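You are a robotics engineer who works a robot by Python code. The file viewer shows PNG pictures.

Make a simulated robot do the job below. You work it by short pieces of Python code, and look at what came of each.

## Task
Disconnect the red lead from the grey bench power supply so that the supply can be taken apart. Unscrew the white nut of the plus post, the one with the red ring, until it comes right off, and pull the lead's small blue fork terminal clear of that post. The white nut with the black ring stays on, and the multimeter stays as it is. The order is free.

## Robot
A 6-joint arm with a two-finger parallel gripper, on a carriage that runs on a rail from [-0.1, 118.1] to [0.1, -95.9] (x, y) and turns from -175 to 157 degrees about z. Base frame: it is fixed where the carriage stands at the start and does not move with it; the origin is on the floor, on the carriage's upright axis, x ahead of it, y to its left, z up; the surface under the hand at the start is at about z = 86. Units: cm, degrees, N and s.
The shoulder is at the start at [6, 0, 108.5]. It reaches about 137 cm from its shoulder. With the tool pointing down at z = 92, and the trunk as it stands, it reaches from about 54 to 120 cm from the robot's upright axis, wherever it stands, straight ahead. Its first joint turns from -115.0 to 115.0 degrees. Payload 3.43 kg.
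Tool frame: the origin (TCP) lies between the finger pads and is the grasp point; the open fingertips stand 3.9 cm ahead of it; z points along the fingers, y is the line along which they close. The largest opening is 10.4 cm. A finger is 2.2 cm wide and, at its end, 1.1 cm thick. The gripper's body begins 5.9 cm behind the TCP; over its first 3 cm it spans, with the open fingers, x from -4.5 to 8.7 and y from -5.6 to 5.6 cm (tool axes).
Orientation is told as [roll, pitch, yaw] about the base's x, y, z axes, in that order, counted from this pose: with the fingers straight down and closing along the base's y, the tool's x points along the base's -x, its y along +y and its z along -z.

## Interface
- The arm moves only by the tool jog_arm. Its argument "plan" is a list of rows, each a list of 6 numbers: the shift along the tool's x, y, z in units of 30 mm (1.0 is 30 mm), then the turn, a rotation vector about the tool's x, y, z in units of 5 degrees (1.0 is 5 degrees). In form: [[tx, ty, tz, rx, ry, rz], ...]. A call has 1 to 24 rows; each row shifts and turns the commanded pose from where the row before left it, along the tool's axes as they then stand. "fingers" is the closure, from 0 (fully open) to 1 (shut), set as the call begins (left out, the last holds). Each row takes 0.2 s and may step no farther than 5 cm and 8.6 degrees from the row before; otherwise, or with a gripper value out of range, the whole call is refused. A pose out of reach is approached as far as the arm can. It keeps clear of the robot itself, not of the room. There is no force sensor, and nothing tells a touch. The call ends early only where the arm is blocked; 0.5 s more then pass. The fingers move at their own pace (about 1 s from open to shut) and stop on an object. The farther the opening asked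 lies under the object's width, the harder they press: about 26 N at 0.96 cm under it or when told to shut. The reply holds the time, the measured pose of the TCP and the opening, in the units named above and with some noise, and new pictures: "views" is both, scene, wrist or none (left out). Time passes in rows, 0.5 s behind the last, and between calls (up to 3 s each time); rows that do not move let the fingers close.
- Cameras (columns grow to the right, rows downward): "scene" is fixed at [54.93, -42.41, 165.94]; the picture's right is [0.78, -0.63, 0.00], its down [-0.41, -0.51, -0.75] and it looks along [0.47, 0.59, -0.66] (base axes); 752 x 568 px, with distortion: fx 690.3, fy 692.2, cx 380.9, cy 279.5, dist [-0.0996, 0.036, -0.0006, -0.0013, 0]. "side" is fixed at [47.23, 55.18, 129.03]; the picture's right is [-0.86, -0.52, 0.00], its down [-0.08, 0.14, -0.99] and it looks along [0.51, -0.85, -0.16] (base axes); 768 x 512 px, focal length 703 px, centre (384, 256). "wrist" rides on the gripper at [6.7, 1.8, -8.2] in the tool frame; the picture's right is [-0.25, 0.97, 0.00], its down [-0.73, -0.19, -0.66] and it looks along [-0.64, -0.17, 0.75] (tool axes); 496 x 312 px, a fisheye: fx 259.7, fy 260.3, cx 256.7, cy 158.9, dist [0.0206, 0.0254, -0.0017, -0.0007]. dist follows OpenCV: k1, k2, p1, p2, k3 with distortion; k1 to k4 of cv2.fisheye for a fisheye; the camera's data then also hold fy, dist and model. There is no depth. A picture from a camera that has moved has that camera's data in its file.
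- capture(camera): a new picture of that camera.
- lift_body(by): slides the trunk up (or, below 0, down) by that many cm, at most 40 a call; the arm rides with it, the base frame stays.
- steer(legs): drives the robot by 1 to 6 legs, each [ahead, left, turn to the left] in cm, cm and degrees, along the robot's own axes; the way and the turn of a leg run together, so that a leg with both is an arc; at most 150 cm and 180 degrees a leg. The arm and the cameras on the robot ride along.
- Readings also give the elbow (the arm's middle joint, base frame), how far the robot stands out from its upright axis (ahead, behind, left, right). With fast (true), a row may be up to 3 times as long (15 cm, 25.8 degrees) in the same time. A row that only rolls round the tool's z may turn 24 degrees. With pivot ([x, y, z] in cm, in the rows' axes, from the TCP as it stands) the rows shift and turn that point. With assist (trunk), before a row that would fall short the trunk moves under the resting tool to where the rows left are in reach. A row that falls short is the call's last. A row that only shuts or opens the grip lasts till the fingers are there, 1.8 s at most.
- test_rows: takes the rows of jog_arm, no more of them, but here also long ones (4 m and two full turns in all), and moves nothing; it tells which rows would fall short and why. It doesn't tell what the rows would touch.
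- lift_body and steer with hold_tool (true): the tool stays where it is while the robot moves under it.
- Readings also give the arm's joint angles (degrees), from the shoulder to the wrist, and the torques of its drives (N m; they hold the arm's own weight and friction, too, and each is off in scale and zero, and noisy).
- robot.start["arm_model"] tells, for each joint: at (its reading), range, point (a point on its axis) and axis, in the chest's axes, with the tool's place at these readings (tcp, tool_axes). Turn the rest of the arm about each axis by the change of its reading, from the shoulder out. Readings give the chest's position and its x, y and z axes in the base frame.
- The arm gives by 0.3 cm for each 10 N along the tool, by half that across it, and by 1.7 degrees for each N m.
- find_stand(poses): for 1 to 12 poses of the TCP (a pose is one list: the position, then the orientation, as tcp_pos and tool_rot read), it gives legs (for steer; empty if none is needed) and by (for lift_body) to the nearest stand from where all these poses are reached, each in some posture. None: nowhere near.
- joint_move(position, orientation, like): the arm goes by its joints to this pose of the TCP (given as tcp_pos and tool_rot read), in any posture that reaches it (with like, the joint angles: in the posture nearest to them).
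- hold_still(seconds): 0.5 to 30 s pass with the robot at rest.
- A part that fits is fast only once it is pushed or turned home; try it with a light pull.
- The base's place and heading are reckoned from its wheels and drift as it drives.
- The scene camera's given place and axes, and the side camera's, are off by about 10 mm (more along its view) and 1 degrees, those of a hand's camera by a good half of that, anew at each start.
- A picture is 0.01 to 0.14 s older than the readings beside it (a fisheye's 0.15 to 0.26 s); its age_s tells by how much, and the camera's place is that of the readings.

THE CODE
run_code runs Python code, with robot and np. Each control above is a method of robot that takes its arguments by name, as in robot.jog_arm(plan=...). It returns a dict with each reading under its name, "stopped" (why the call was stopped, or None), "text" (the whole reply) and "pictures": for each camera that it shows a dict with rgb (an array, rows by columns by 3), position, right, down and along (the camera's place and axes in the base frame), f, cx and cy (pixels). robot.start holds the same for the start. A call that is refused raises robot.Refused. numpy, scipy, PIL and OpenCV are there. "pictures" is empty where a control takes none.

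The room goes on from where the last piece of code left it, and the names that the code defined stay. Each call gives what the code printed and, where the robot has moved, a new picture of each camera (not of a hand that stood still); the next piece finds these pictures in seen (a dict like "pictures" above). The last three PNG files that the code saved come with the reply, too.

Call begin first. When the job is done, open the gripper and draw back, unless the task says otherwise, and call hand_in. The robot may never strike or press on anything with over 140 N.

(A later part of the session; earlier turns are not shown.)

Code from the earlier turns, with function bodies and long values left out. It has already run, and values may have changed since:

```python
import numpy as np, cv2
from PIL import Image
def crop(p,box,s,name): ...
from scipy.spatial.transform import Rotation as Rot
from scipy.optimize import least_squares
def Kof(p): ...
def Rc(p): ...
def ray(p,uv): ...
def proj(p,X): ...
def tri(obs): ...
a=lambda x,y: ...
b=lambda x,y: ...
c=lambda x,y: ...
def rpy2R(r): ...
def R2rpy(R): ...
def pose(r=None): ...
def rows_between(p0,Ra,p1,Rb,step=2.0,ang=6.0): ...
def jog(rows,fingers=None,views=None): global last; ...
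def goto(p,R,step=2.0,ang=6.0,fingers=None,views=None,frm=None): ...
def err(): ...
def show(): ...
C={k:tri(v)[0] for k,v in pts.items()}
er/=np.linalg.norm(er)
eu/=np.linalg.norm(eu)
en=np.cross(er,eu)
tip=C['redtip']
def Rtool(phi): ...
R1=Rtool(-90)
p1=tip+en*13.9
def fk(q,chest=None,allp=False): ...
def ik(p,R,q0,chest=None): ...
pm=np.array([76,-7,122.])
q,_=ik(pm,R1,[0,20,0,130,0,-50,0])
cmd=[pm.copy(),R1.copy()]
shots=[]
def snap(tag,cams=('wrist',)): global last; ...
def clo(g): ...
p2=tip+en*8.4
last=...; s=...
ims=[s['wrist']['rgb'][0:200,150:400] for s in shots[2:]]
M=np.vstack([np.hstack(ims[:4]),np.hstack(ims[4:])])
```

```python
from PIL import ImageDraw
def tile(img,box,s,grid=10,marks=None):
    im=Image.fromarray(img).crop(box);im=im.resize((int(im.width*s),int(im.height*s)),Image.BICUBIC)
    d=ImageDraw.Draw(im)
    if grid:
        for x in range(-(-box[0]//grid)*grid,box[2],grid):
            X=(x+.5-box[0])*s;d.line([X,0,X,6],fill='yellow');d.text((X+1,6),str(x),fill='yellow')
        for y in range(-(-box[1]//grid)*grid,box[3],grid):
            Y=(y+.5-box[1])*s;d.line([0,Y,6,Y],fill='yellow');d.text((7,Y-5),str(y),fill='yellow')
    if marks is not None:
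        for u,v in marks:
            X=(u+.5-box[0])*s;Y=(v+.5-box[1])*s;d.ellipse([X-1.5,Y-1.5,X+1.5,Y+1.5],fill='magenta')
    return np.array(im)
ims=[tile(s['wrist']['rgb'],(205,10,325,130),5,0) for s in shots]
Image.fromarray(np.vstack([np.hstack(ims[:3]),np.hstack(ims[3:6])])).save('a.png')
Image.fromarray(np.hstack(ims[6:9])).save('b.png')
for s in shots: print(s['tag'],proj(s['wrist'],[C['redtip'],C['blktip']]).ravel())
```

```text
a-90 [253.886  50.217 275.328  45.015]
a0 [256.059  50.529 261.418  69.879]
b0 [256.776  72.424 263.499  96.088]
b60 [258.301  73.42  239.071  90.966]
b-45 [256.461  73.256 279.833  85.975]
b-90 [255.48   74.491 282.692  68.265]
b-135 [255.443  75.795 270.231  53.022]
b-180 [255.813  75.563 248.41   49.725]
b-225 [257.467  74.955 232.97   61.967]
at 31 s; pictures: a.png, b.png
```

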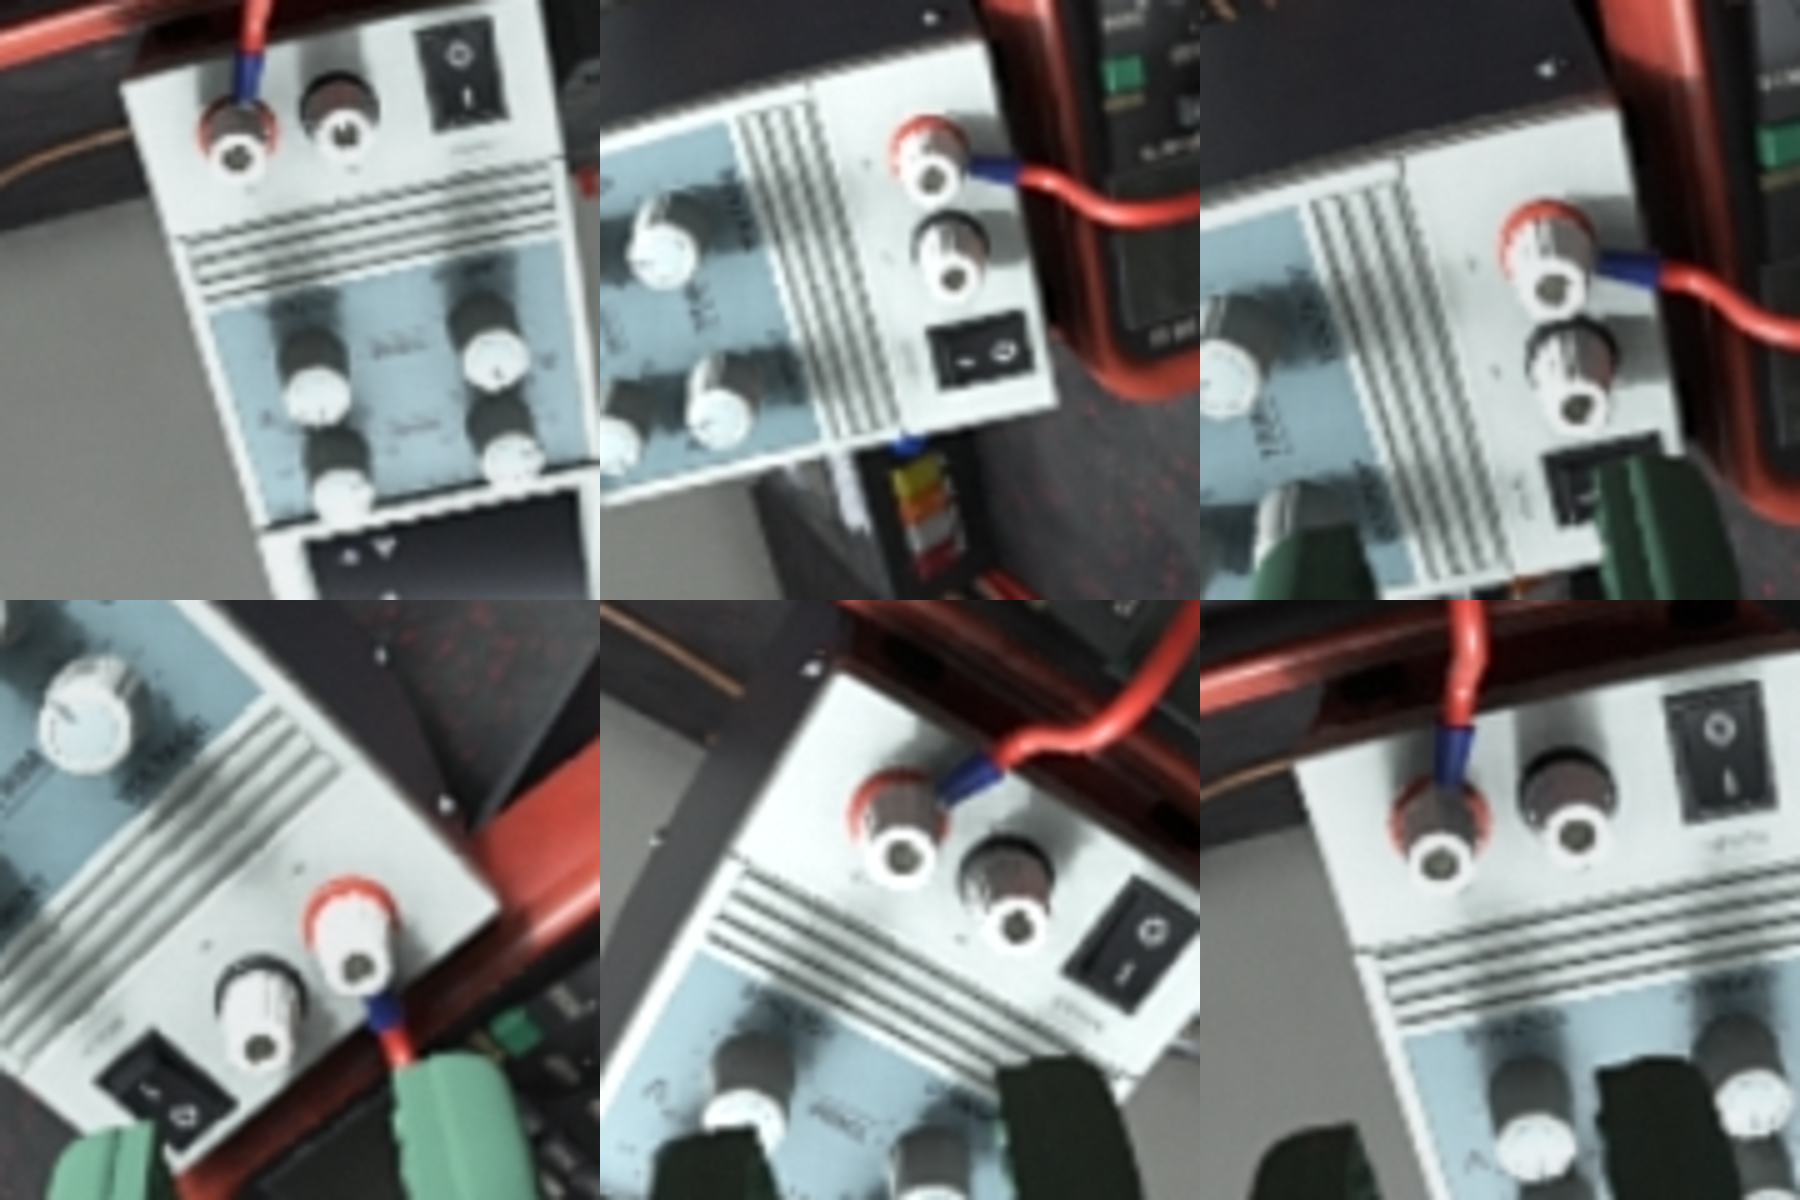

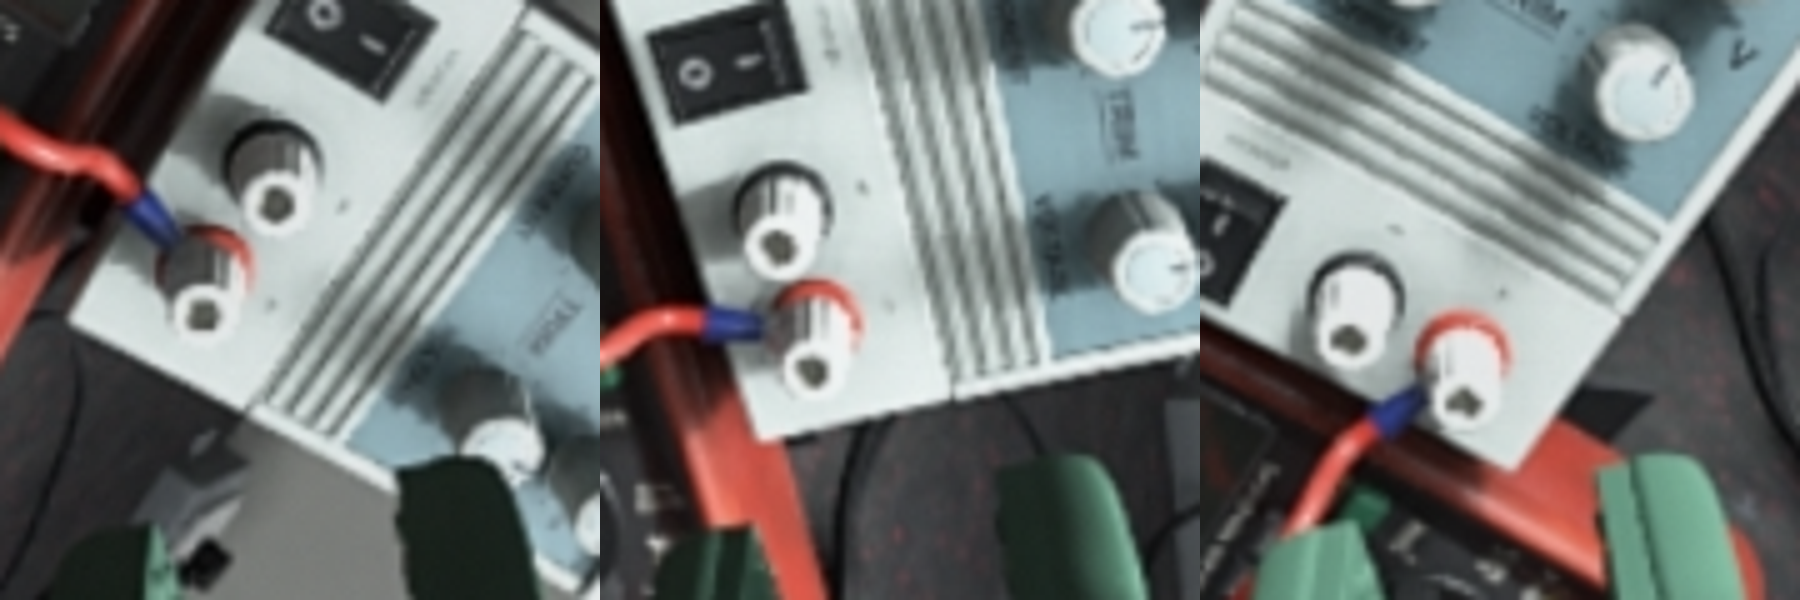

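```python
raw=[dict(red=(237,158),blk=(345,134),O=(459,54),BR=(121,88),kLR=(317,393),kLL=(496,357),slv=(252,52)),
dict(red=(932,179),blk=(954,276),O=(1004,350),BR=(981,42),BL=(1058,403),kLR=(663,256),kLL=(719,417),plus=(866,163),minus=(887,257),slv=(1019,173)),
dict(red=(1553,290),blk=(1577,407),BR=(1618,111),plus=(1472,264),minus=(1496,372),slv=(1660,273),kLR=(1220,377)),
dict(red=(357,968),blk=(259,1049),O=(185,1115),BR=(500,908),plus=(298,868),minus=(206,945),kLR=(85,727),slv=(387,1027)),
dict(red=(902,858),blk=(1017,925),O=(1153,932),BR=(838,673),plus=(859,878),minus=(961,938),slv=(999,764)),
dict(red=(1440,861),blk=(1577,834),O=(1720,729),BR=(1294,765),kLR=(1535,1147),kLL=(1753,1101),slv=(1457,727)),
dict(red=(203,316),blk=(277,205),O=(325,13),BR=(69,320),plus=(270,304),minus=(343,206),slv=(140,200)),
dict(red=(812,370),blk=(778,248),O=(696,73),BR=(759,441),plus=(888,305),minus=(863,188),kLR=(1153,271),kLL=(1116,33),slv=(705,323)),
dict(red=(1465,402),blk=(1347,341),BR=(1516,470),plus=(1502,293),minus=(1397,229),kLR=(1643,97),slv=(1378,424))]
OBS=[{k:(205+(x%600)/5-.5,10+(y%600)/5-.5) for k,(x,y) in r.items()} for r in raw]
f25=lambda x,y:(x/2.5-.5,y/2.5-.5)
OBS[0].update(TR=f25(667,381),TL=f25(824,350),BL=f25(779,19))
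OBS[1].update(TR=f25(333,159))
g=lambda x,y:(150+(x%450)/1.8-.5,(y%360)/1.8-.5)
OBS[5].update(TR=g(1563,332),TL=g(1693,308),BL=g(1671,31))
OBS[4].update(TR=g(947,293),BL=g(1234,134))
OBS[6].update(TR=g(378,634))
OBS[7].update(BL=g(551,371))
OBS[8].update(BL=g(959,470))
# nominal mount
mt=[]
for s in shots:
    p,R=s['pose'];w=s['wrist'];mt.append(np.r_[R.T@(w['position']-p),Rot.from_matrix(R.T@Rc(w)).as_rotvec()])
mt=np.array(mt);print(mt.mean(0),mt.std(0))
m0=mt.mean(0)
def camfrom(p,R,m,base=None):
    c_=dict(base or shots[0]['wrist']);Rw=R@Rot.from_rotvec(m[3:]).as_matrix()
    c_.update(position=p+R@m[:3],right=Rw[:,0],down=Rw[:,1],along=Rw[:,2]);return c_
def BA(shots,OBS,sp=0.06,sr=0.15,verbose=True):
    names=sorted({k for o in OBS for k in o if sum(k in oo for oo in OBS)>1})
    X0=np.array([tri([(s['wrist'],o[k]) for s,o in zip(shots,OBS) if k in o])[0] for k in names])
    n=len(OBS)
    def unpack(x): return x[:6],x[6:6+6*n].reshape(n,6),x[6+6*n:].reshape(-1,3)
    def f(x):
        m,dp,X=unpack(x);r=[(m[:3]-m0[:3])/.5,(m[3:]-m0[3:])/np.radians(.7),(dp[:,:3]/sp).ravel(),(dp[:,3:]/np.radians(sr)).ravel()]
        for s,o,d in zip(shots,OBS,dp):
            p,R=s['pose'];c_=camfrom(p+d[:3],R@Rot.from_rotvec(d[3:]).as_matrix(),m)
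            ks=[k for k in o if k in names]
            r.append(((proj(c_,X[[names.index(k) for k in ks]])-np.array([o[k] for k in ks]))/.35).ravel())
        return np.concatenate(r)
    so=least_squares(f,np.r_[m0,np.zeros(6*n),X0.ravel()],loss='soft_l1',f_scale=2)
    m,dp,X=unpack(so.x);cov=np.linalg.inv(so.jac.T@so.jac);sd=np.sqrt(np.diag(cov))
    if verbose:
        print('rms',np.sqrt(np.mean(so.fun[6+6*n:]**2))*.35,'dm',m[:3]-m0[:3],np.degrees(m[3:]-m0[3:]),'sd',sd[:3],np.degrees(sd[3:6]))
        for i,k in enumerate(names): print(k,X[i],sd[6+6*n+3*i:9+6*n+3*i],np.array([er,eu,en])@(X[i]-X[names.index('red')]))
    return m,dp,dict(zip(names,X))
m,dp,X=BA(shots,OBS);print(dp[:,:3],np.degrees(dp[:,3:]))
```

```text
Traceback (most recent call last):
  File "code9", line 24, in <module>
    p,R=s['pose'];w=s['wrist'];mt.append(np.r_[R.T@(w['position']-p),Rot.from_matrix(R.T@Rc(w)).as_rotvec()])
        ~^^^^^^^^
KeyError: 'pose'
at 31 s; pictures: none, as the robot has not moved
```

```python
r=robot.capture(camera='wrist');print(r.keys(),r['text'])
mt=[]
for i in range(6):
    r=robot.jog_arm(plan=[[0]*6],views='wrist');last=r
    p,R=pose(r);w=r['pictures']['wrist'];mt.append(np.r_[R.T@(w['position']-p),Rot.from_matrix(R.T@Rc(w)).as_rotvec()]);print(p,r['tool_rot'],w['position'])
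mt=np.array(mt);print(mt.mean(0),mt.std(0))
m0=mt.mean(0)
def camfrom(p,R,m,base=None):
    c_=dict(base or shots[0]['wrist']);Rw=R@Rot.from_rotvec(m[3:]).as_matrix()
    c_.update(position=p+R@m[:3],right=Rw[:,0],down=Rw[:,1],along=Rw[:,2]);return c_
def toolfrom(w):
    R=Rot.from_matrix(Rc(w)).as_matrix()@Rot.from_rotvec(m0[3:]).as_matrix().T;return w['position']-R@m0[:3],R
for s in shots:
    s['pose']=toolfrom(s['wrist']);print(s['tag'],s['pose'][0]-s['cmd'][0],np.degrees(Rot.from_matrix(s['cmd'][1].T@s['pose'][1]).as_rotvec()))
def BA(shots,OBS,sp=0.06,sr=0.15,verbose=True):
    names=sorted({k for o in OBS for k in o if sum(k in oo for oo in OBS)>1})
    X0=np.array([tri([(s['wrist'],o[k]) for s,o in zip(shots,OBS) if k in o])[0] for k in names])
    n=len(OBS)
    def unpack(x): return x[:6],x[6:6+6*n].reshape(n,6),x[6+6*n:].reshape(-1,3)
    def f(x):
        m,dp,X=unpack(x);r=[(m[:3]-m0[:3])/.5,(m[3:]-m0[3:])/np.radians(.7),(dp[:,:3]/sp).ravel(),(dp[:,3:]/np.radians(sr)).ravel()]
        for s,o,d in zip(shots,OBS,dp):
            p,R=s['pose'];c_=camfrom(p+d[:3],R@Rot.from_rotvec(d[3:]).as_matrix(),m)
            ks=[k for k in o if k in names]
            r.append(((proj(c_,X[[names.index(k) for k in ks]])-np.array([o[k] for k in ks]))/.35).ravel())
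        return np.concatenate(r)
    so=least_squares(f,np.r_[m0,np.zeros(6*n),X0.ravel()],loss='soft_l1',f_scale=2)
    m,dp,X=unpack(so.x);cov=np.linalg.inv(so.jac.T@so.jac);sd=np.sqrt(np.diag(cov))
    if verbose:
        print('rms',np.sqrt(np.mean(so.fun[6+6*n:]**2))*.35,'dm',m[:3]-m0[:3],np.degrees(m[3:]-m0[3:]),'sd',sd[:3],np.degrees(sd[3:6]))
        for i,k in enumerate(names): print(k,X[i],sd[6+6*n+3*i:9+6*n+3*i],np.array([er,eu,en])@(X[i]-X[names.index('red')]))
    return m,dp,dict(zip(names,X))
m,dp,X=BA(shots,OBS);print(np.c_[dp[:,:3],np.degrees(dp[:,3:])])
```

```text
dict_keys(['stopped', 'text', 'taken', 'pictures']) taken
[ 78.92  -6.54 103.1 ] [56.2, 39.6, -106.2] [ 73.59  -3.59 112.09]
[ 78.92  -6.54 103.1 ] [56.2, 39.6, -106.2] [ 73.58  -3.59 112.09]
[ 78.92  -6.54 103.1 ] [56.2, 39.6, -106.2] [ 73.58  -3.59 112.09]
[ 78.92  -6.54 103.1 ] [56.2, 39.6, -106.2] [ 73.58  -3.59 112.09]
[ 78.92  -6.54 103.1 ] [56.2, 39.6, -106.2] [ 73.58  -3.59 112.09]
[ 78.92  -6.54 103.1 ] [56.2, 39.6, -106.2] [ 73.58  -3.59 112.09]
[ 6.766  1.735 -8.321 -0.503 -0.653  1.739] [0.001 0.001 0.003 0.    0.    0.   ]
a-90 [0.008 0.259 0.117] [-0.017  0.008  0.098]
a0 [-0.084  0.012 -0.047] [-0.045 -0.041 -0.07 ]
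b0 [-0.059  0.14   0.027] [ 0.001 -0.094  0.01 ]
b60 [-0.018  0.154 -0.056] [-0.088  0.212  0.049]
b-45 [-0.021  0.065  0.093] [-0.259 -0.007 -0.132]
b-90 [-0.077  0.121  0.023] [ 0.056 -0.211 -0.241]
b-135 [0.062 0.136 0.047] [ 0.057 -0.111 -0.221]
b-180 [ 0.09  -0.013  0.058] [-0.097  0.224 -0.158]
b-225 [-0.08   0.028  0.04 ] [-0.158  0.143 -0.115]
rms 0.2802378588571205 dm [ 0.579 -0.187  0.062] [-0.343 -0.407  0.005] sd [0.136 0.106 0.5  ] [0.268 0.356 0.637]
BL [87.232  0.218 95.899] [0.508 0.128 0.277] [-6.011 -1.48  -2.131]
BR [87.934 -7.624 96.019] [0.51  0.067 0.268] [ 1.859 -1.478 -1.857]
O [87.322 -1.449 96.971] [0.507 0.105 0.264] [-4.345 -0.561 -1.568]
TL [ 93.971   0.858 110.264] [0.72  0.231 0.282] [-5.835 14.399 -2.028]
TR [ 94.718  -7.014 110.145] [0.563 0.168 0.226] [ 2.07  14.203 -1.893]
blk [86.47  -3.972 98.195] [0.5   0.078 0.251] [-1.943  0.047 -0.002]
kLL [ 88.798  -1.844 102.665] [0.522 0.11  0.231] [-3.775  5.187 -0.387]
kLR [ 89.201  -5.391 102.63 ] [0.519 0.082 0.227] [-0.206  5.144 -0.377]
minus [88.674 -3.723 98.484] [0.515 0.08  0.25 ] [-1.925  1.266 -1.878]
plus [88.838 -5.657 98.411] [0.516 0.066 0.25 ] [ 0.015  1.17  -1.846]
red [86.682 -5.904 98.154] [0.501 0.065 0.251] [0. 0. 0.]
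slv [87.048 -5.186 96.209] [0.503 0.075 0.265] [-0.669 -1.56  -1.246]
[[-0.014 -0.035  0.001  0.008  0.083 -0.041]
 [ 0.021  0.075  0.006 -0.001 -0.045  0.1  ]
 [-0.005 -0.018 -0.023  0.005  0.028 -0.05 ]
 [ 0.037 -0.024  0.004  0.011  0.052 -0.057]
 [-0.046  0.01  -0.043 -0.043 -0.058 -0.008]
 [ 0.126 -0.003  0.03  -0.019 -0.014 -0.023]
 [-0.043 -0.022 -0.006  0.019 -0.073  0.135]
 [-0.066  0.02   0.015  0.019  0.007 -0.094]
 [ 0.017  0.007  0.014  0.003 -0.013  0.05 ]]
at 32 s; pictures: scene, wrist, side
```

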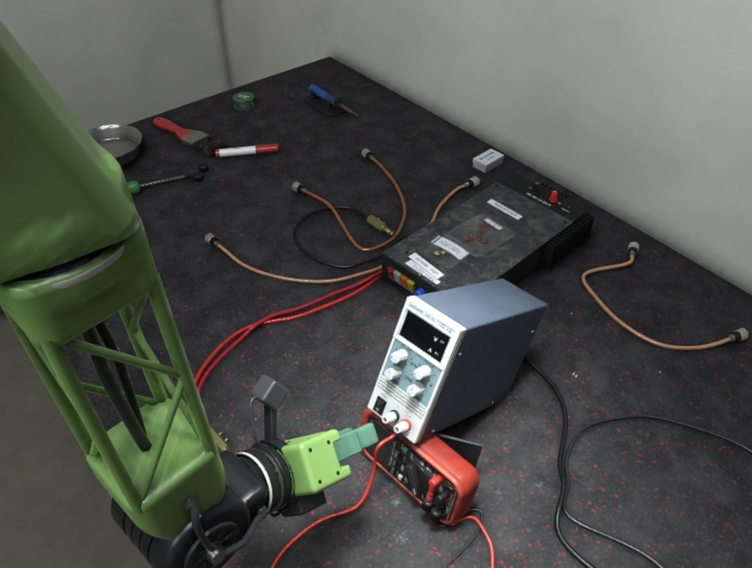

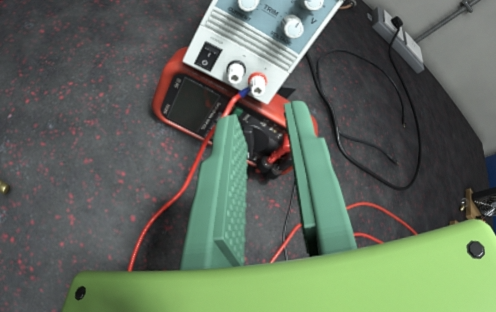

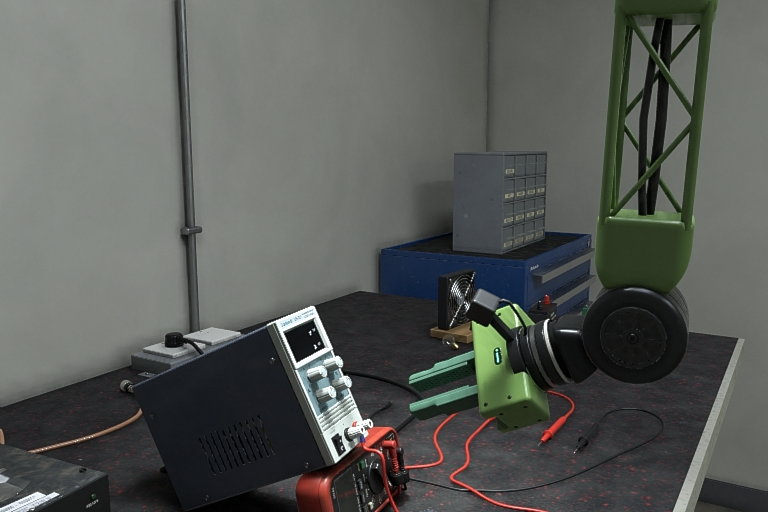

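```python
tip=X['red'].copy()
def Rax(ax,deg): return Rot.from_rotvec(np.array(ax)/np.linalg.norm(ax)*np.radians(deg)).as_matrix()
def chk(p,R):
    t=robot.test_rows(plan=rows_between(*cmd,np.array(p),R,4.5,8.5)[:24])['text']
    if 'every row' not in t: print(t); raise RuntimeError('reach')
def look(tag,p,R,cams=('wrist',),**k):
    global last
    chk(p,R);goto(p,R,ang=8,step=1.5,**k);last=robot.hold_still(seconds=0.7);show()
    s=snap(tag,cams);s['pose']=toolfrom(s['wrist']);return s
look('c0',tip+en*8.4,Rtool(-180))
R=Rax(eu,-28)@Rtool(-180);look('c1',tip-R[:,2]*8.0,R)
look('c2',tip+en*8.4,Rtool(-90))
R=Rax(eu,30)@Rtool(0);look('c3',tip-R[:,2]*8.0,R)
R=Rax(er,-25)@Rtool(60);look('c4',tip-R[:,2]*8.4,R)
look('c5',tip+en*8.4,Rtool(0))
ims=[tile(s['wrist']['rgb'],(205,20,325,140),5,0) for s in shots[9:]]
Image.fromarray(np.vstack([np.hstack(ims[:3]),np.hstack(ims[3:6])])).save('a.png')
ims=[tile(shots[0]['wrist']['rgb'],(130,100,210,180),8,10),tile(shots[0]['wrist']['rgb'],(330,60,410,140),8,10)]
Image.fromarray(np.hstack(ims)).save('b.png')
```

```text
t 34.6 tcp [79.07, -6.84, 101.79] rot [64.3, 0.1, -82.9] gap 2.25 q [9.7, 41.6, 0.0, 137.4, -17.0, -63.2, 90.5] err [-0.091 -0.024  0.007] [0.103 0.21  0.01 ]
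t 36.8 tcp [79.88, -2.83, 101.26] rot [66.9, -11.8, -108.7] gap 2.25 q [-5.2, 43.4, 0.0, 135.9, 29.0, -66.7, 76.9] err [-0.026  0.112  0.054] [ 0.171 -0.034 -0.091]
t 40.4 tcp [79.07, -6.94, 101.73] rot [-0.4, -64.2, 7.4] gap 2.25 q [9.7, 41.6, 0.0, 137.4, -16.8, -63.3, 0.1] err [-0.091 -0.124 -0.053] [-0.037  0.202 -0.211]
t 43.9 tcp [80.92, -10.59, 101.06] rot [-67.6, -13.6, 123.7] gap 2.25 q [21.3, 45.2, 0.0, 126.0, -64.0, -64.1, -66.7] err [-0.041  0.037 -0.087] [0.295 0.219 1.307]
t 46.8 tcp [81.57, -6.58, 104.67] rot [-23.0, 32.4, 149.0] gap 2.25 q [7.6, 34.1, 0.0, 125.9, -27.7, -20.2, -133.9] err [ 0.181 -0.034  0.025] [ 0.047 -0.503  1.255]
t 49.7 tcp [79.3, -6.93, 101.75] rot [-64.0, -1.1, 95.8] gap 2.25 q [9.4, 41.5, 0.0, 137.3, -16.1, -62.8, -88.3] err [ 0.139 -0.114 -0.033] [-0.392  0.525  1.475]
at 50 s; pictures: scene, wrist, side, a.png, b.png
```

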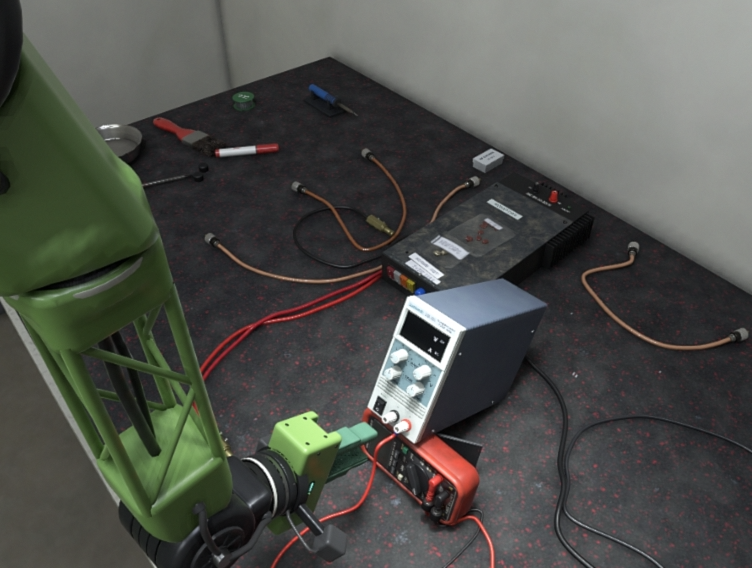

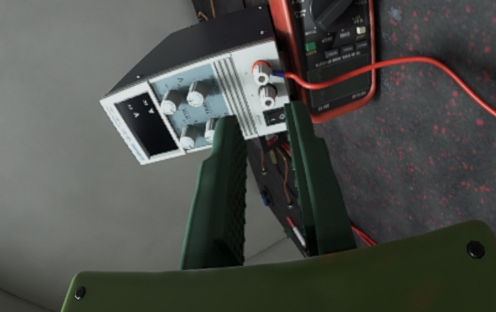

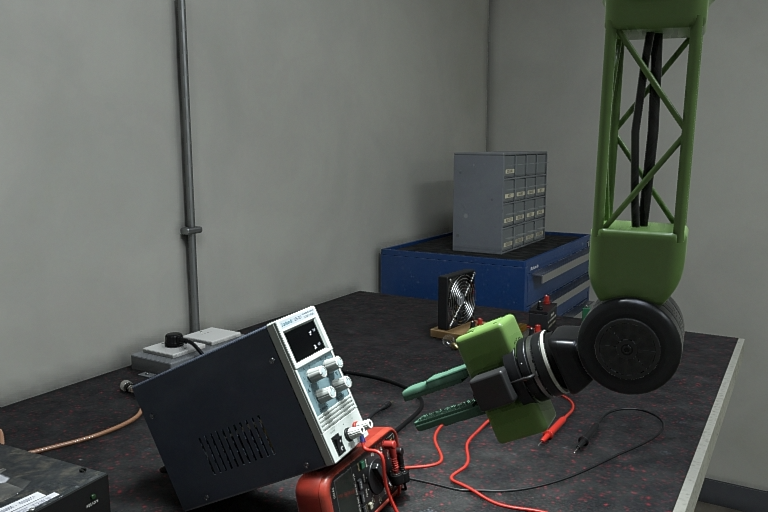

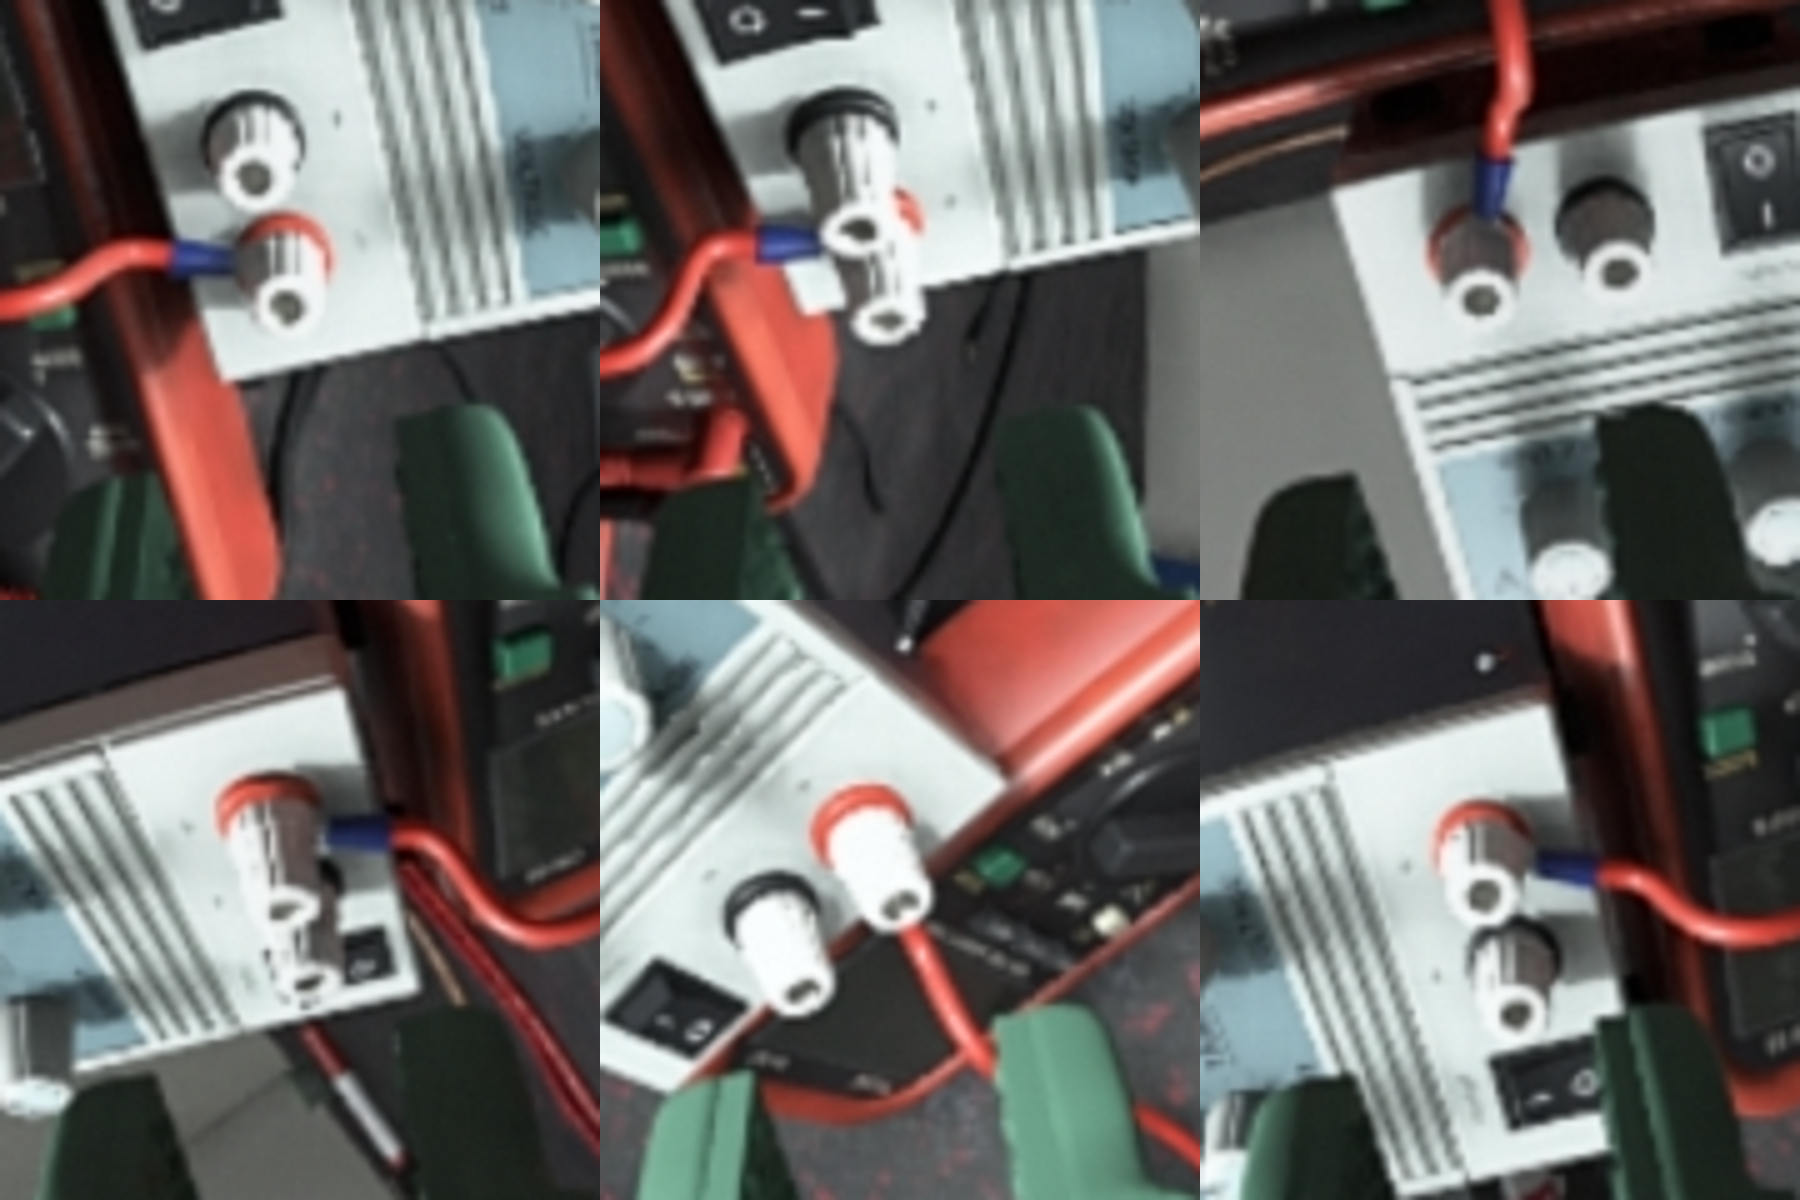

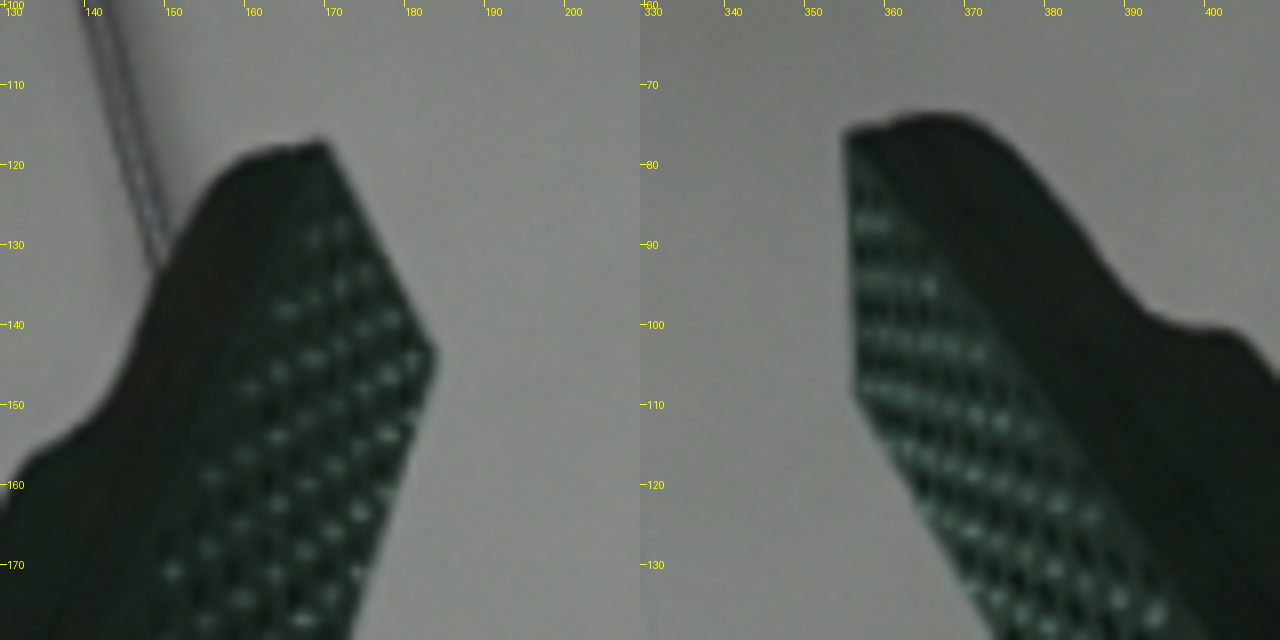

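```python
raw2=[dict(red=(286,308),blk=(254,178),BR=(224,381),plus=(363,241),minus=(339,120),slv=(170,256)),
dict(red=(888,319),blk=(857,228),plus=(951,202),minus=(932,105),O=(746,21),slv=(758,246),BR=(802,316)),
dict(red=(1481,299),blk=(1618,271),O=(1758,161),BR=(1333,192),slv=(1496,158),kLR=(1570,571)),
dict(red=(287,909),blk=(308,981),BR=(343,688),BL=(418,990),plus=(187,827),minus=(219,901),O=(364,967),slv=(390,836)),
dict(red=(900,906),blk=(803,993),plus=(803,786),minus=(710,875),O=(700,1030),BR=(1005,782)),
dict(red=(1486,896),blk=(1516,1016),plus=(1406,866),minus=(1438,975),BR=(1548,701),slv=(1597,875),O=(1585,1082))]
OBS=OBS[:9]+[{k:(205+(x%600)/5-.5,20+(y%600)/5-.5) for k,(x,y) in r.items()} for r in raw2]
m,dp,X=BA(shots,OBS);print(np.c_[dp[:,:3],np.degrees(dp[:,3:])])
ct=camfrom(np.zeros(3),np.eye(3),m)
for uv,y in (((170.2,116.5),-5.2),((184.2,143.7),-5.2),((354.7,75.8),5.2),((356.3,108.5),5.2)):
    o,d=ray(ct,uv);print(o+d*(y-o[1])/d[1], o+d*(3.9-o[2])/d[2])
for uv in ((205+155/5-.5,20+473/5-.5),(205+396/5-.5,20+418/5-.5)):
    o,d=ray(ct,uv);print(o+d*(3.9-o[2])/d[2])
```

```text
rms 0.2997549721700771 dm [ 0.487 -0.24  -0.069] [-0.292 -0.236  0.002] sd [0.1   0.086 0.216] [0.216 0.276 0.438]
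BL [86.951  0.122 96.096] [0.102 0.071 0.08 ] [-5.963 -1.442 -2.026]
BR [87.778 -7.655 96.117] [0.092 0.036 0.063] [ 1.857 -1.472 -1.913]
O [87.14  -1.519 97.081] [0.093 0.053 0.063] [-4.311 -0.557 -1.591]
TL [ 93.801   0.802 110.315] [0.506 0.182 0.2  ] [-5.813 14.355 -2.089]
TR [ 94.533  -7.039 110.19 ] [0.167 0.119 0.126] [ 2.059 14.149 -1.947]
blk [86.275 -4.023 98.311] [0.093 0.03  0.054] [-1.93   0.05  -0.013]
kLL [ 88.586  -1.909 102.75 ] [0.116 0.061 0.07 ] [-3.749  5.156 -0.394]
kLR [ 88.983  -5.431 102.72 ] [0.102 0.044 0.064] [-0.205  5.115 -0.381]
minus [88.474 -3.777 98.593] [0.094 0.032 0.053] [-1.908  1.261 -1.887]
plus [88.65  -5.697 98.527] [0.094 0.024 0.052] [ 0.019  1.177 -1.865]
red [86.473 -5.942 98.271] [0.093 0.024 0.053] [0. 0. 0.]
slv [86.882 -5.23  96.319] [0.092 0.03  0.06 ] [-0.658 -1.548 -1.286]
[[-0.004 -0.043  0.002  0.014  0.066  0.003]
 [ 0.027  0.057  0.007  0.004 -0.031  0.133]
 [-0.011 -0.041 -0.022  0.015  0.061 -0.066]
 [ 0.045 -0.052  0.01  -0.002  0.088 -0.074]
 [-0.066 -0.009 -0.045 -0.031 -0.048  0.031]
 [ 0.107 -0.009  0.034 -0.02  -0.02   0.009]
 [-0.04  -0.024  0.005  0.011 -0.082  0.147]
 [-0.047  0.011  0.028 -0.011 -0.006 -0.078]
 [ 0.024 -0.013  0.036 -0.011  0.007  0.023]
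 [-0.048 -0.053 -0.065  0.128 -0.061 -0.044]
 [ 0.01   0.039  0.001 -0.03   0.05  -0.002]
 [ 0.001  0.082 -0.036 -0.079  0.05   0.047]
 [-0.029  0.022 -0.004 -0.038  0.022 -0.1  ]
 [ 0.004  0.006 -0.009 -0.023 -0.063  0.052]
 [ 0.041  0.037  0.053  0.08  -0.055 -0.069]]
[ 1.166 -5.2    3.868] [ 1.15  -5.217  3.9  ]
[-0.85  -5.2    3.822] [-0.902 -5.243  3.9  ]
[1.017 5.2   3.939] [1.036 5.188 3.9  ]
[-1.06   5.2    3.961] [-1.019  5.182  3.9  ]
[ 0.243 -1.544  3.9  ]
[0.249 1.176 3.9  ]
at 50 s; pictures: none, as the robot has not moved
```

```python
for s,d in zip(shots,dp):
    p,R=s['pose'];s['pose2']=(p+d[:3],R@Rot.from_rotvec(d[3:]).as_matrix());s['cam']=camfrom(*s['pose2'],m,s['wrist'])
    print(s['tag'],s['pose2'][0]-s['cmd'][0],np.degrees(Rot.from_matrix(s['cmd'][1].T@s['pose2'][1]).as_rotvec()))
# new panel frame
er=Rax(eu,-0.6)@er; er=Rax(np.cross(er,eu),-0.5)@er
en=np.cross(er,eu);en/=np.linalg.norm(en);eu=np.cross(en,er)
tip=X['red'].copy();E=np.array([er,eu,en])
for k in X: print(k,E@(X[k]-tip))
print(E)
cmd=[pose()[0],pose()[1]]
goto(tip+en*8.4,Rtool(-90),ang=8);
fs=[]
for gp in (1.7,1.1,0.5,0.0):
    jog([[0]*6]*4,fingers=clo(gp));show();s=snap('g');fs.append(s['wrist']['rgb'])
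Image.fromarray(np.hstack([tile(f,(225,85,305,185),5.5,10) for f in fs])).save('a.png')
jog([[0]*6]*3,fingers=clo(1.8));show()
```

```text
a-90 [0.004 0.217 0.12 ] [-0.003  0.073  0.1  ]
a0 [-0.056  0.07  -0.04 ] [-0.04  -0.072  0.064]
b0 [-0.069  0.099  0.005] [ 0.016 -0.033 -0.057]
b60 [ 0.027  0.102 -0.045] [-0.09   0.3   -0.024]
b-45 [-0.087  0.056  0.048] [-0.29  -0.055 -0.101]
b-90 [0.03  0.112 0.057] [ 0.036 -0.231 -0.232]
b-135 [0.022 0.112 0.051] [ 0.068 -0.193 -0.074]
b-180 [ 0.043 -0.002  0.086] [-0.108  0.217 -0.236]
b-225 [-0.055  0.016  0.076] [-0.169  0.15  -0.092]
c0 [0.013 0.037 0.1  ] [ 0.259  0.317 -0.067]
c1 [ 0.022 -0.013  0.1  ] [ 0.228  0.086 -0.141]
c2 [-0.111  0.065  0.103] [-0.078  0.27  -0.153]
c3 [-0.101  0.218  0.023] [0.132 0.302 1.297]
c4 [0.064 0.037 0.089] [-0.063 -0.338  1.172]
c5 [0.051 0.168 0.033] [-0.429  0.384  1.35 ]
BL [-5.971 -1.494 -1.963]
BR [ 1.85  -1.456 -1.932]
O [-4.322 -0.595 -1.546]
TL [-5.96  14.304 -2.028]
TR [ 1.915 14.166 -1.969]
blk [-1.93   0.034  0.007]
kLL [-3.798  5.123 -0.355]
kLR [-0.254  5.113 -0.379]
minus [-1.939  1.244 -1.867]
plus [-0.011  1.177 -1.865]
red [0. 0. 0.]
slv [-0.658 -1.554 -1.279]
[[ 0.107 -0.994 -0.003]
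 [ 0.43   0.043  0.902]
 [-0.897 -0.098  0.432]]
t 53.6 tcp [78.89, -6.58, 101.96] rot [0.5, -64.6, 5.8] gap 1.74 q [9.2, 41.5, 0.0, 138.0, -15.5, -64.2, 0.4] err [-0.053  0.187  0.06 ] [-0.095 -0.197 -0.02 ]
t 54.8 tcp [78.89, -6.58, 101.96] rot [0.5, -64.6, 5.8] gap 1.13 q [9.2, 41.5, 0.0, 138.0, -15.5, -64.2, 0.4] err [-0.053  0.187  0.06 ] [-0.095 -0.197 -0.02 ]
t 56.0 tcp [78.88, -6.58, 101.95] rot [0.5, -64.6, 5.7] gap 0.47 q [9.2, 41.5, 0.0, 138.0, -15.5, -64.2, 0.4] err [-0.063  0.187  0.05 ] [-0.004 -0.197  0.023]
t 57.2 tcp [78.88, -6.58, 101.95] rot [0.5, -64.6, 5.7] gap 0.0 q [9.2, 41.5, 0.0, 138.0, -15.5, -64.2, 0.4] err [-0.063  0.187  0.05 ] [-0.004 -0.197  0.023]
t 58.2 tcp [78.88, -6.58, 101.95] rot [0.5, -64.6, 5.7] gap 1.84 q [9.2, 41.5, 0.0, 138.0, -15.5, -64.2, 0.4] err [-0.063  0.187  0.05 ] [-0.004 -0.197  0.023]
at 58 s; pictures: scene, wrist, side, a.png
```

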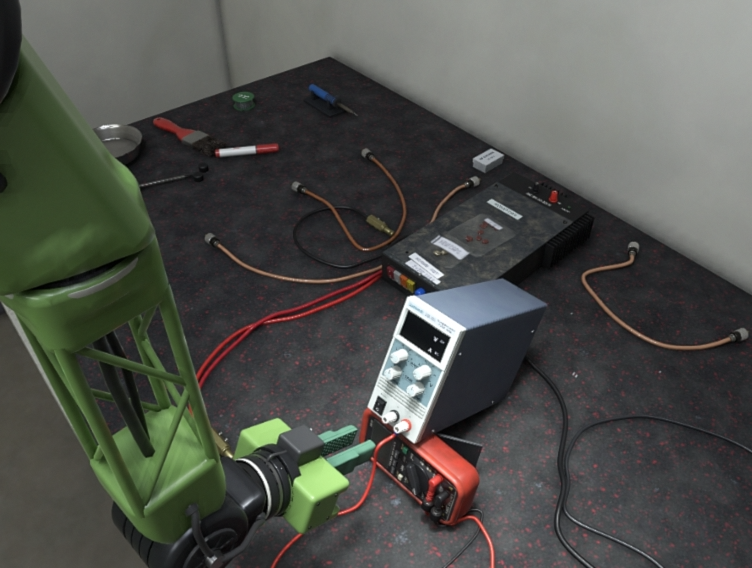

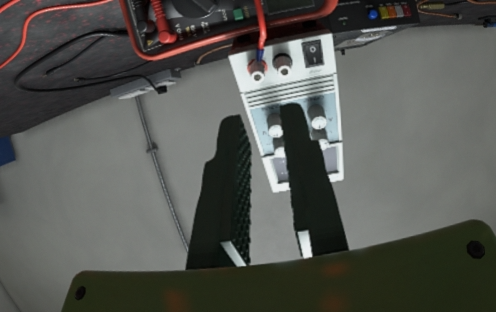

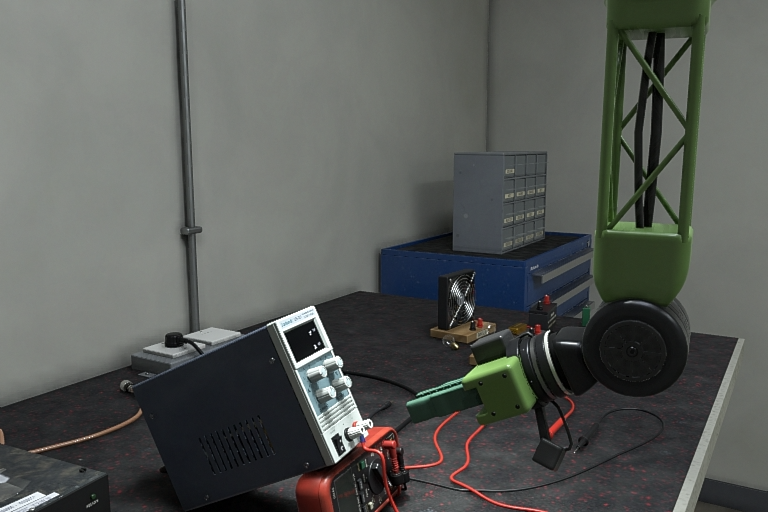

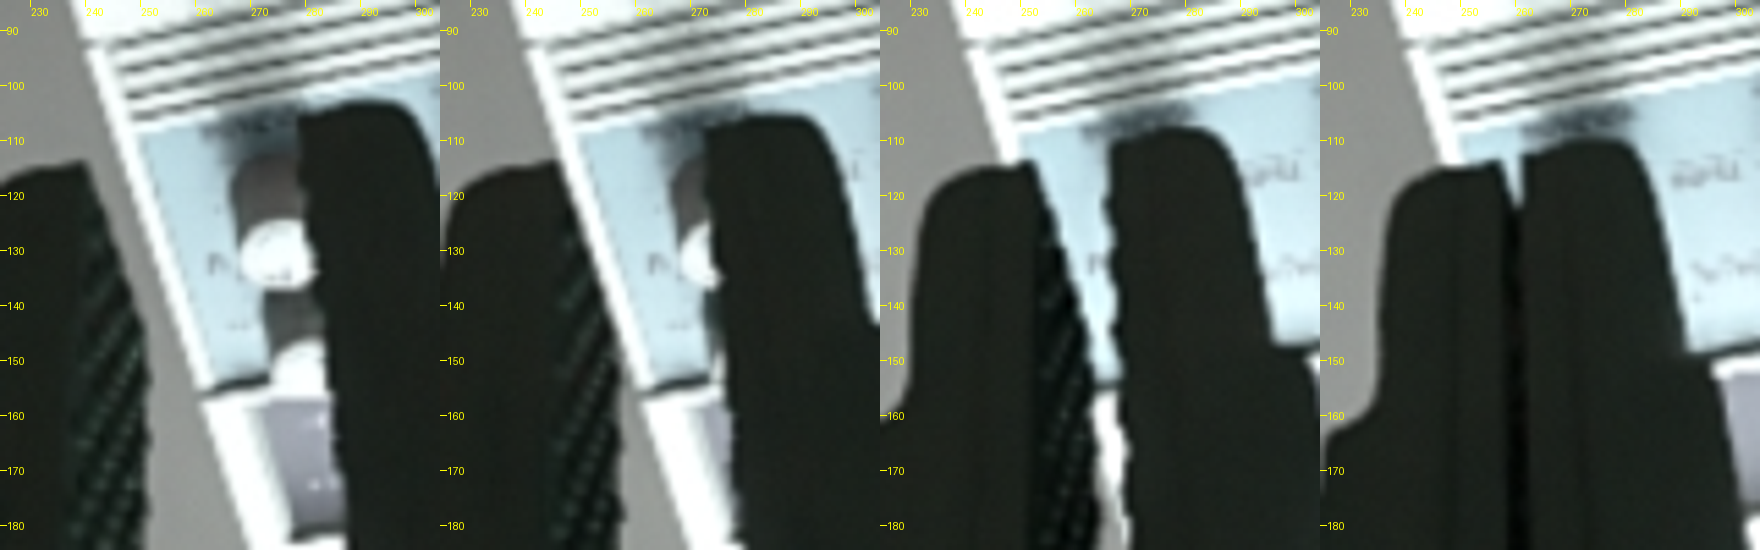

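```python
for gp,uvs in ((1.74,((240,113.6),(278.7,105.5))),(1.13,((246.3,113.4),(272.7,107.5))),(.47,((252.5,113.2),(266,110))),(0,((257,113),(261,112)))):
    print(gp,[ (lambda o,d:o+d*(1.08-o[0])/d[0])(*ray(ct,uv)) for uv in uvs])
T=lambda L:np.array([(205+(x%600)/5-.5,20+(y%600)/5-.5) for x,y in L])
cur={9:T([(170,256),(140,254),(110,258),(80,277),(50,296),(0,305)]),
10:T([(758,246),(725,247),(700,265),(680,300),(660,335),(630,356),(600,362)]),
11:T([(1496,158),(1500,125),(1512,95),(1514,60),(1505,0)]),
12:T([(390,836),(425,843),(450,865),(475,900),(505,925),(540,933),(599,920)]),
14:T([(1597,875),(1630,880),(1660,895),(1690,918),(1730,929),(1799,925)])}
def dpoly(u,L):
    a_,b_=L[:-1],L[1:];t=np.clip(((u-a_)*(b_-a_)).sum(1)/((b_-a_)**2).sum(1),0,1);return np.min(np.linalg.norm(a_+t[:,None]*(b_-a_)-u,axis=1))
for uv in cur[12]:
    o,d=ray(shots[12]['cam'],uv);best=None
    for t in np.arange(12,24,.02):
        Y=o+t*d;e=[dpoly(proj(shots[k]['cam'],Y)[0],cur[k]) for k in (9,10,11,14)]
        e=np.sort(e)[:4];sc=np.sum(np.minimum(e,3)**2)
        if best is None or sc<best[0]: best=(sc,Y,e)
    L=E@(best[1]-tip);print(L,'r',np.hypot(*L[:2]).round(2),'ang',np.degrees(np.arctan2(L[1],L[0])).round(),best[2])
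# overlay nut model
def circ(c_,r,h,n=24): return np.array([c_+en*h+r*(np.cos(t)*er+np.sin(t)*eu) for t in np.linspace(0,2*np.pi,n,endpoint=False)])
mk=np.vstack([circ(tip,.5,0),circ(tip,.6,-1.35),circ(tip,.73,-1.87)])
Image.fromarray(np.hstack([tile(shots[k]['wrist']['rgb'],(235,45,295,105),10,0,proj(shots[k]['cam'],mk)) for k in (12,13,11)])).save('a.png')
```

```text
1.74 [array([ 1.08 , -0.949,  2.379]), array([1.08 , 0.961, 2.318])]
1.13 [array([ 1.08 , -0.627,  2.259]), array([1.08 , 0.666, 2.254])]
0.47 [array([ 1.08 , -0.319,  2.147]), array([1.08 , 0.338, 2.161])]
0 [array([ 1.08 , -0.099,  2.072]), array([1.08 , 0.095, 2.081])]
[-0.67  -1.579 -1.306] r 1.71 ang -113.0 [0.006 0.164 0.209 0.356]
[-0.858 -2.042 -1.182] r 2.22 ang -113.0 [0.031 0.038 0.092 0.659]
[-1.002 -2.312 -0.806] r 2.52 ang -113.0 [0.215 0.494 0.621 0.964]
[-1.09  -2.53  -0.178] r 2.75 ang -113.0 [0.722 1.061 1.206 1.566]
[-1.131 -2.846  0.316] r 3.06 ang -112.0 [0.629 0.647 0.723 1.332]
[-1.198 -3.295  0.525] r 3.51 ang -110.0 [0.139 0.15  0.395 1.02 ]
[-1.263 -4.157  0.477] r 4.34 ang -107.0 [0.823 1.352 6.616 7.223]
at 58 s; pictures: a.png
```

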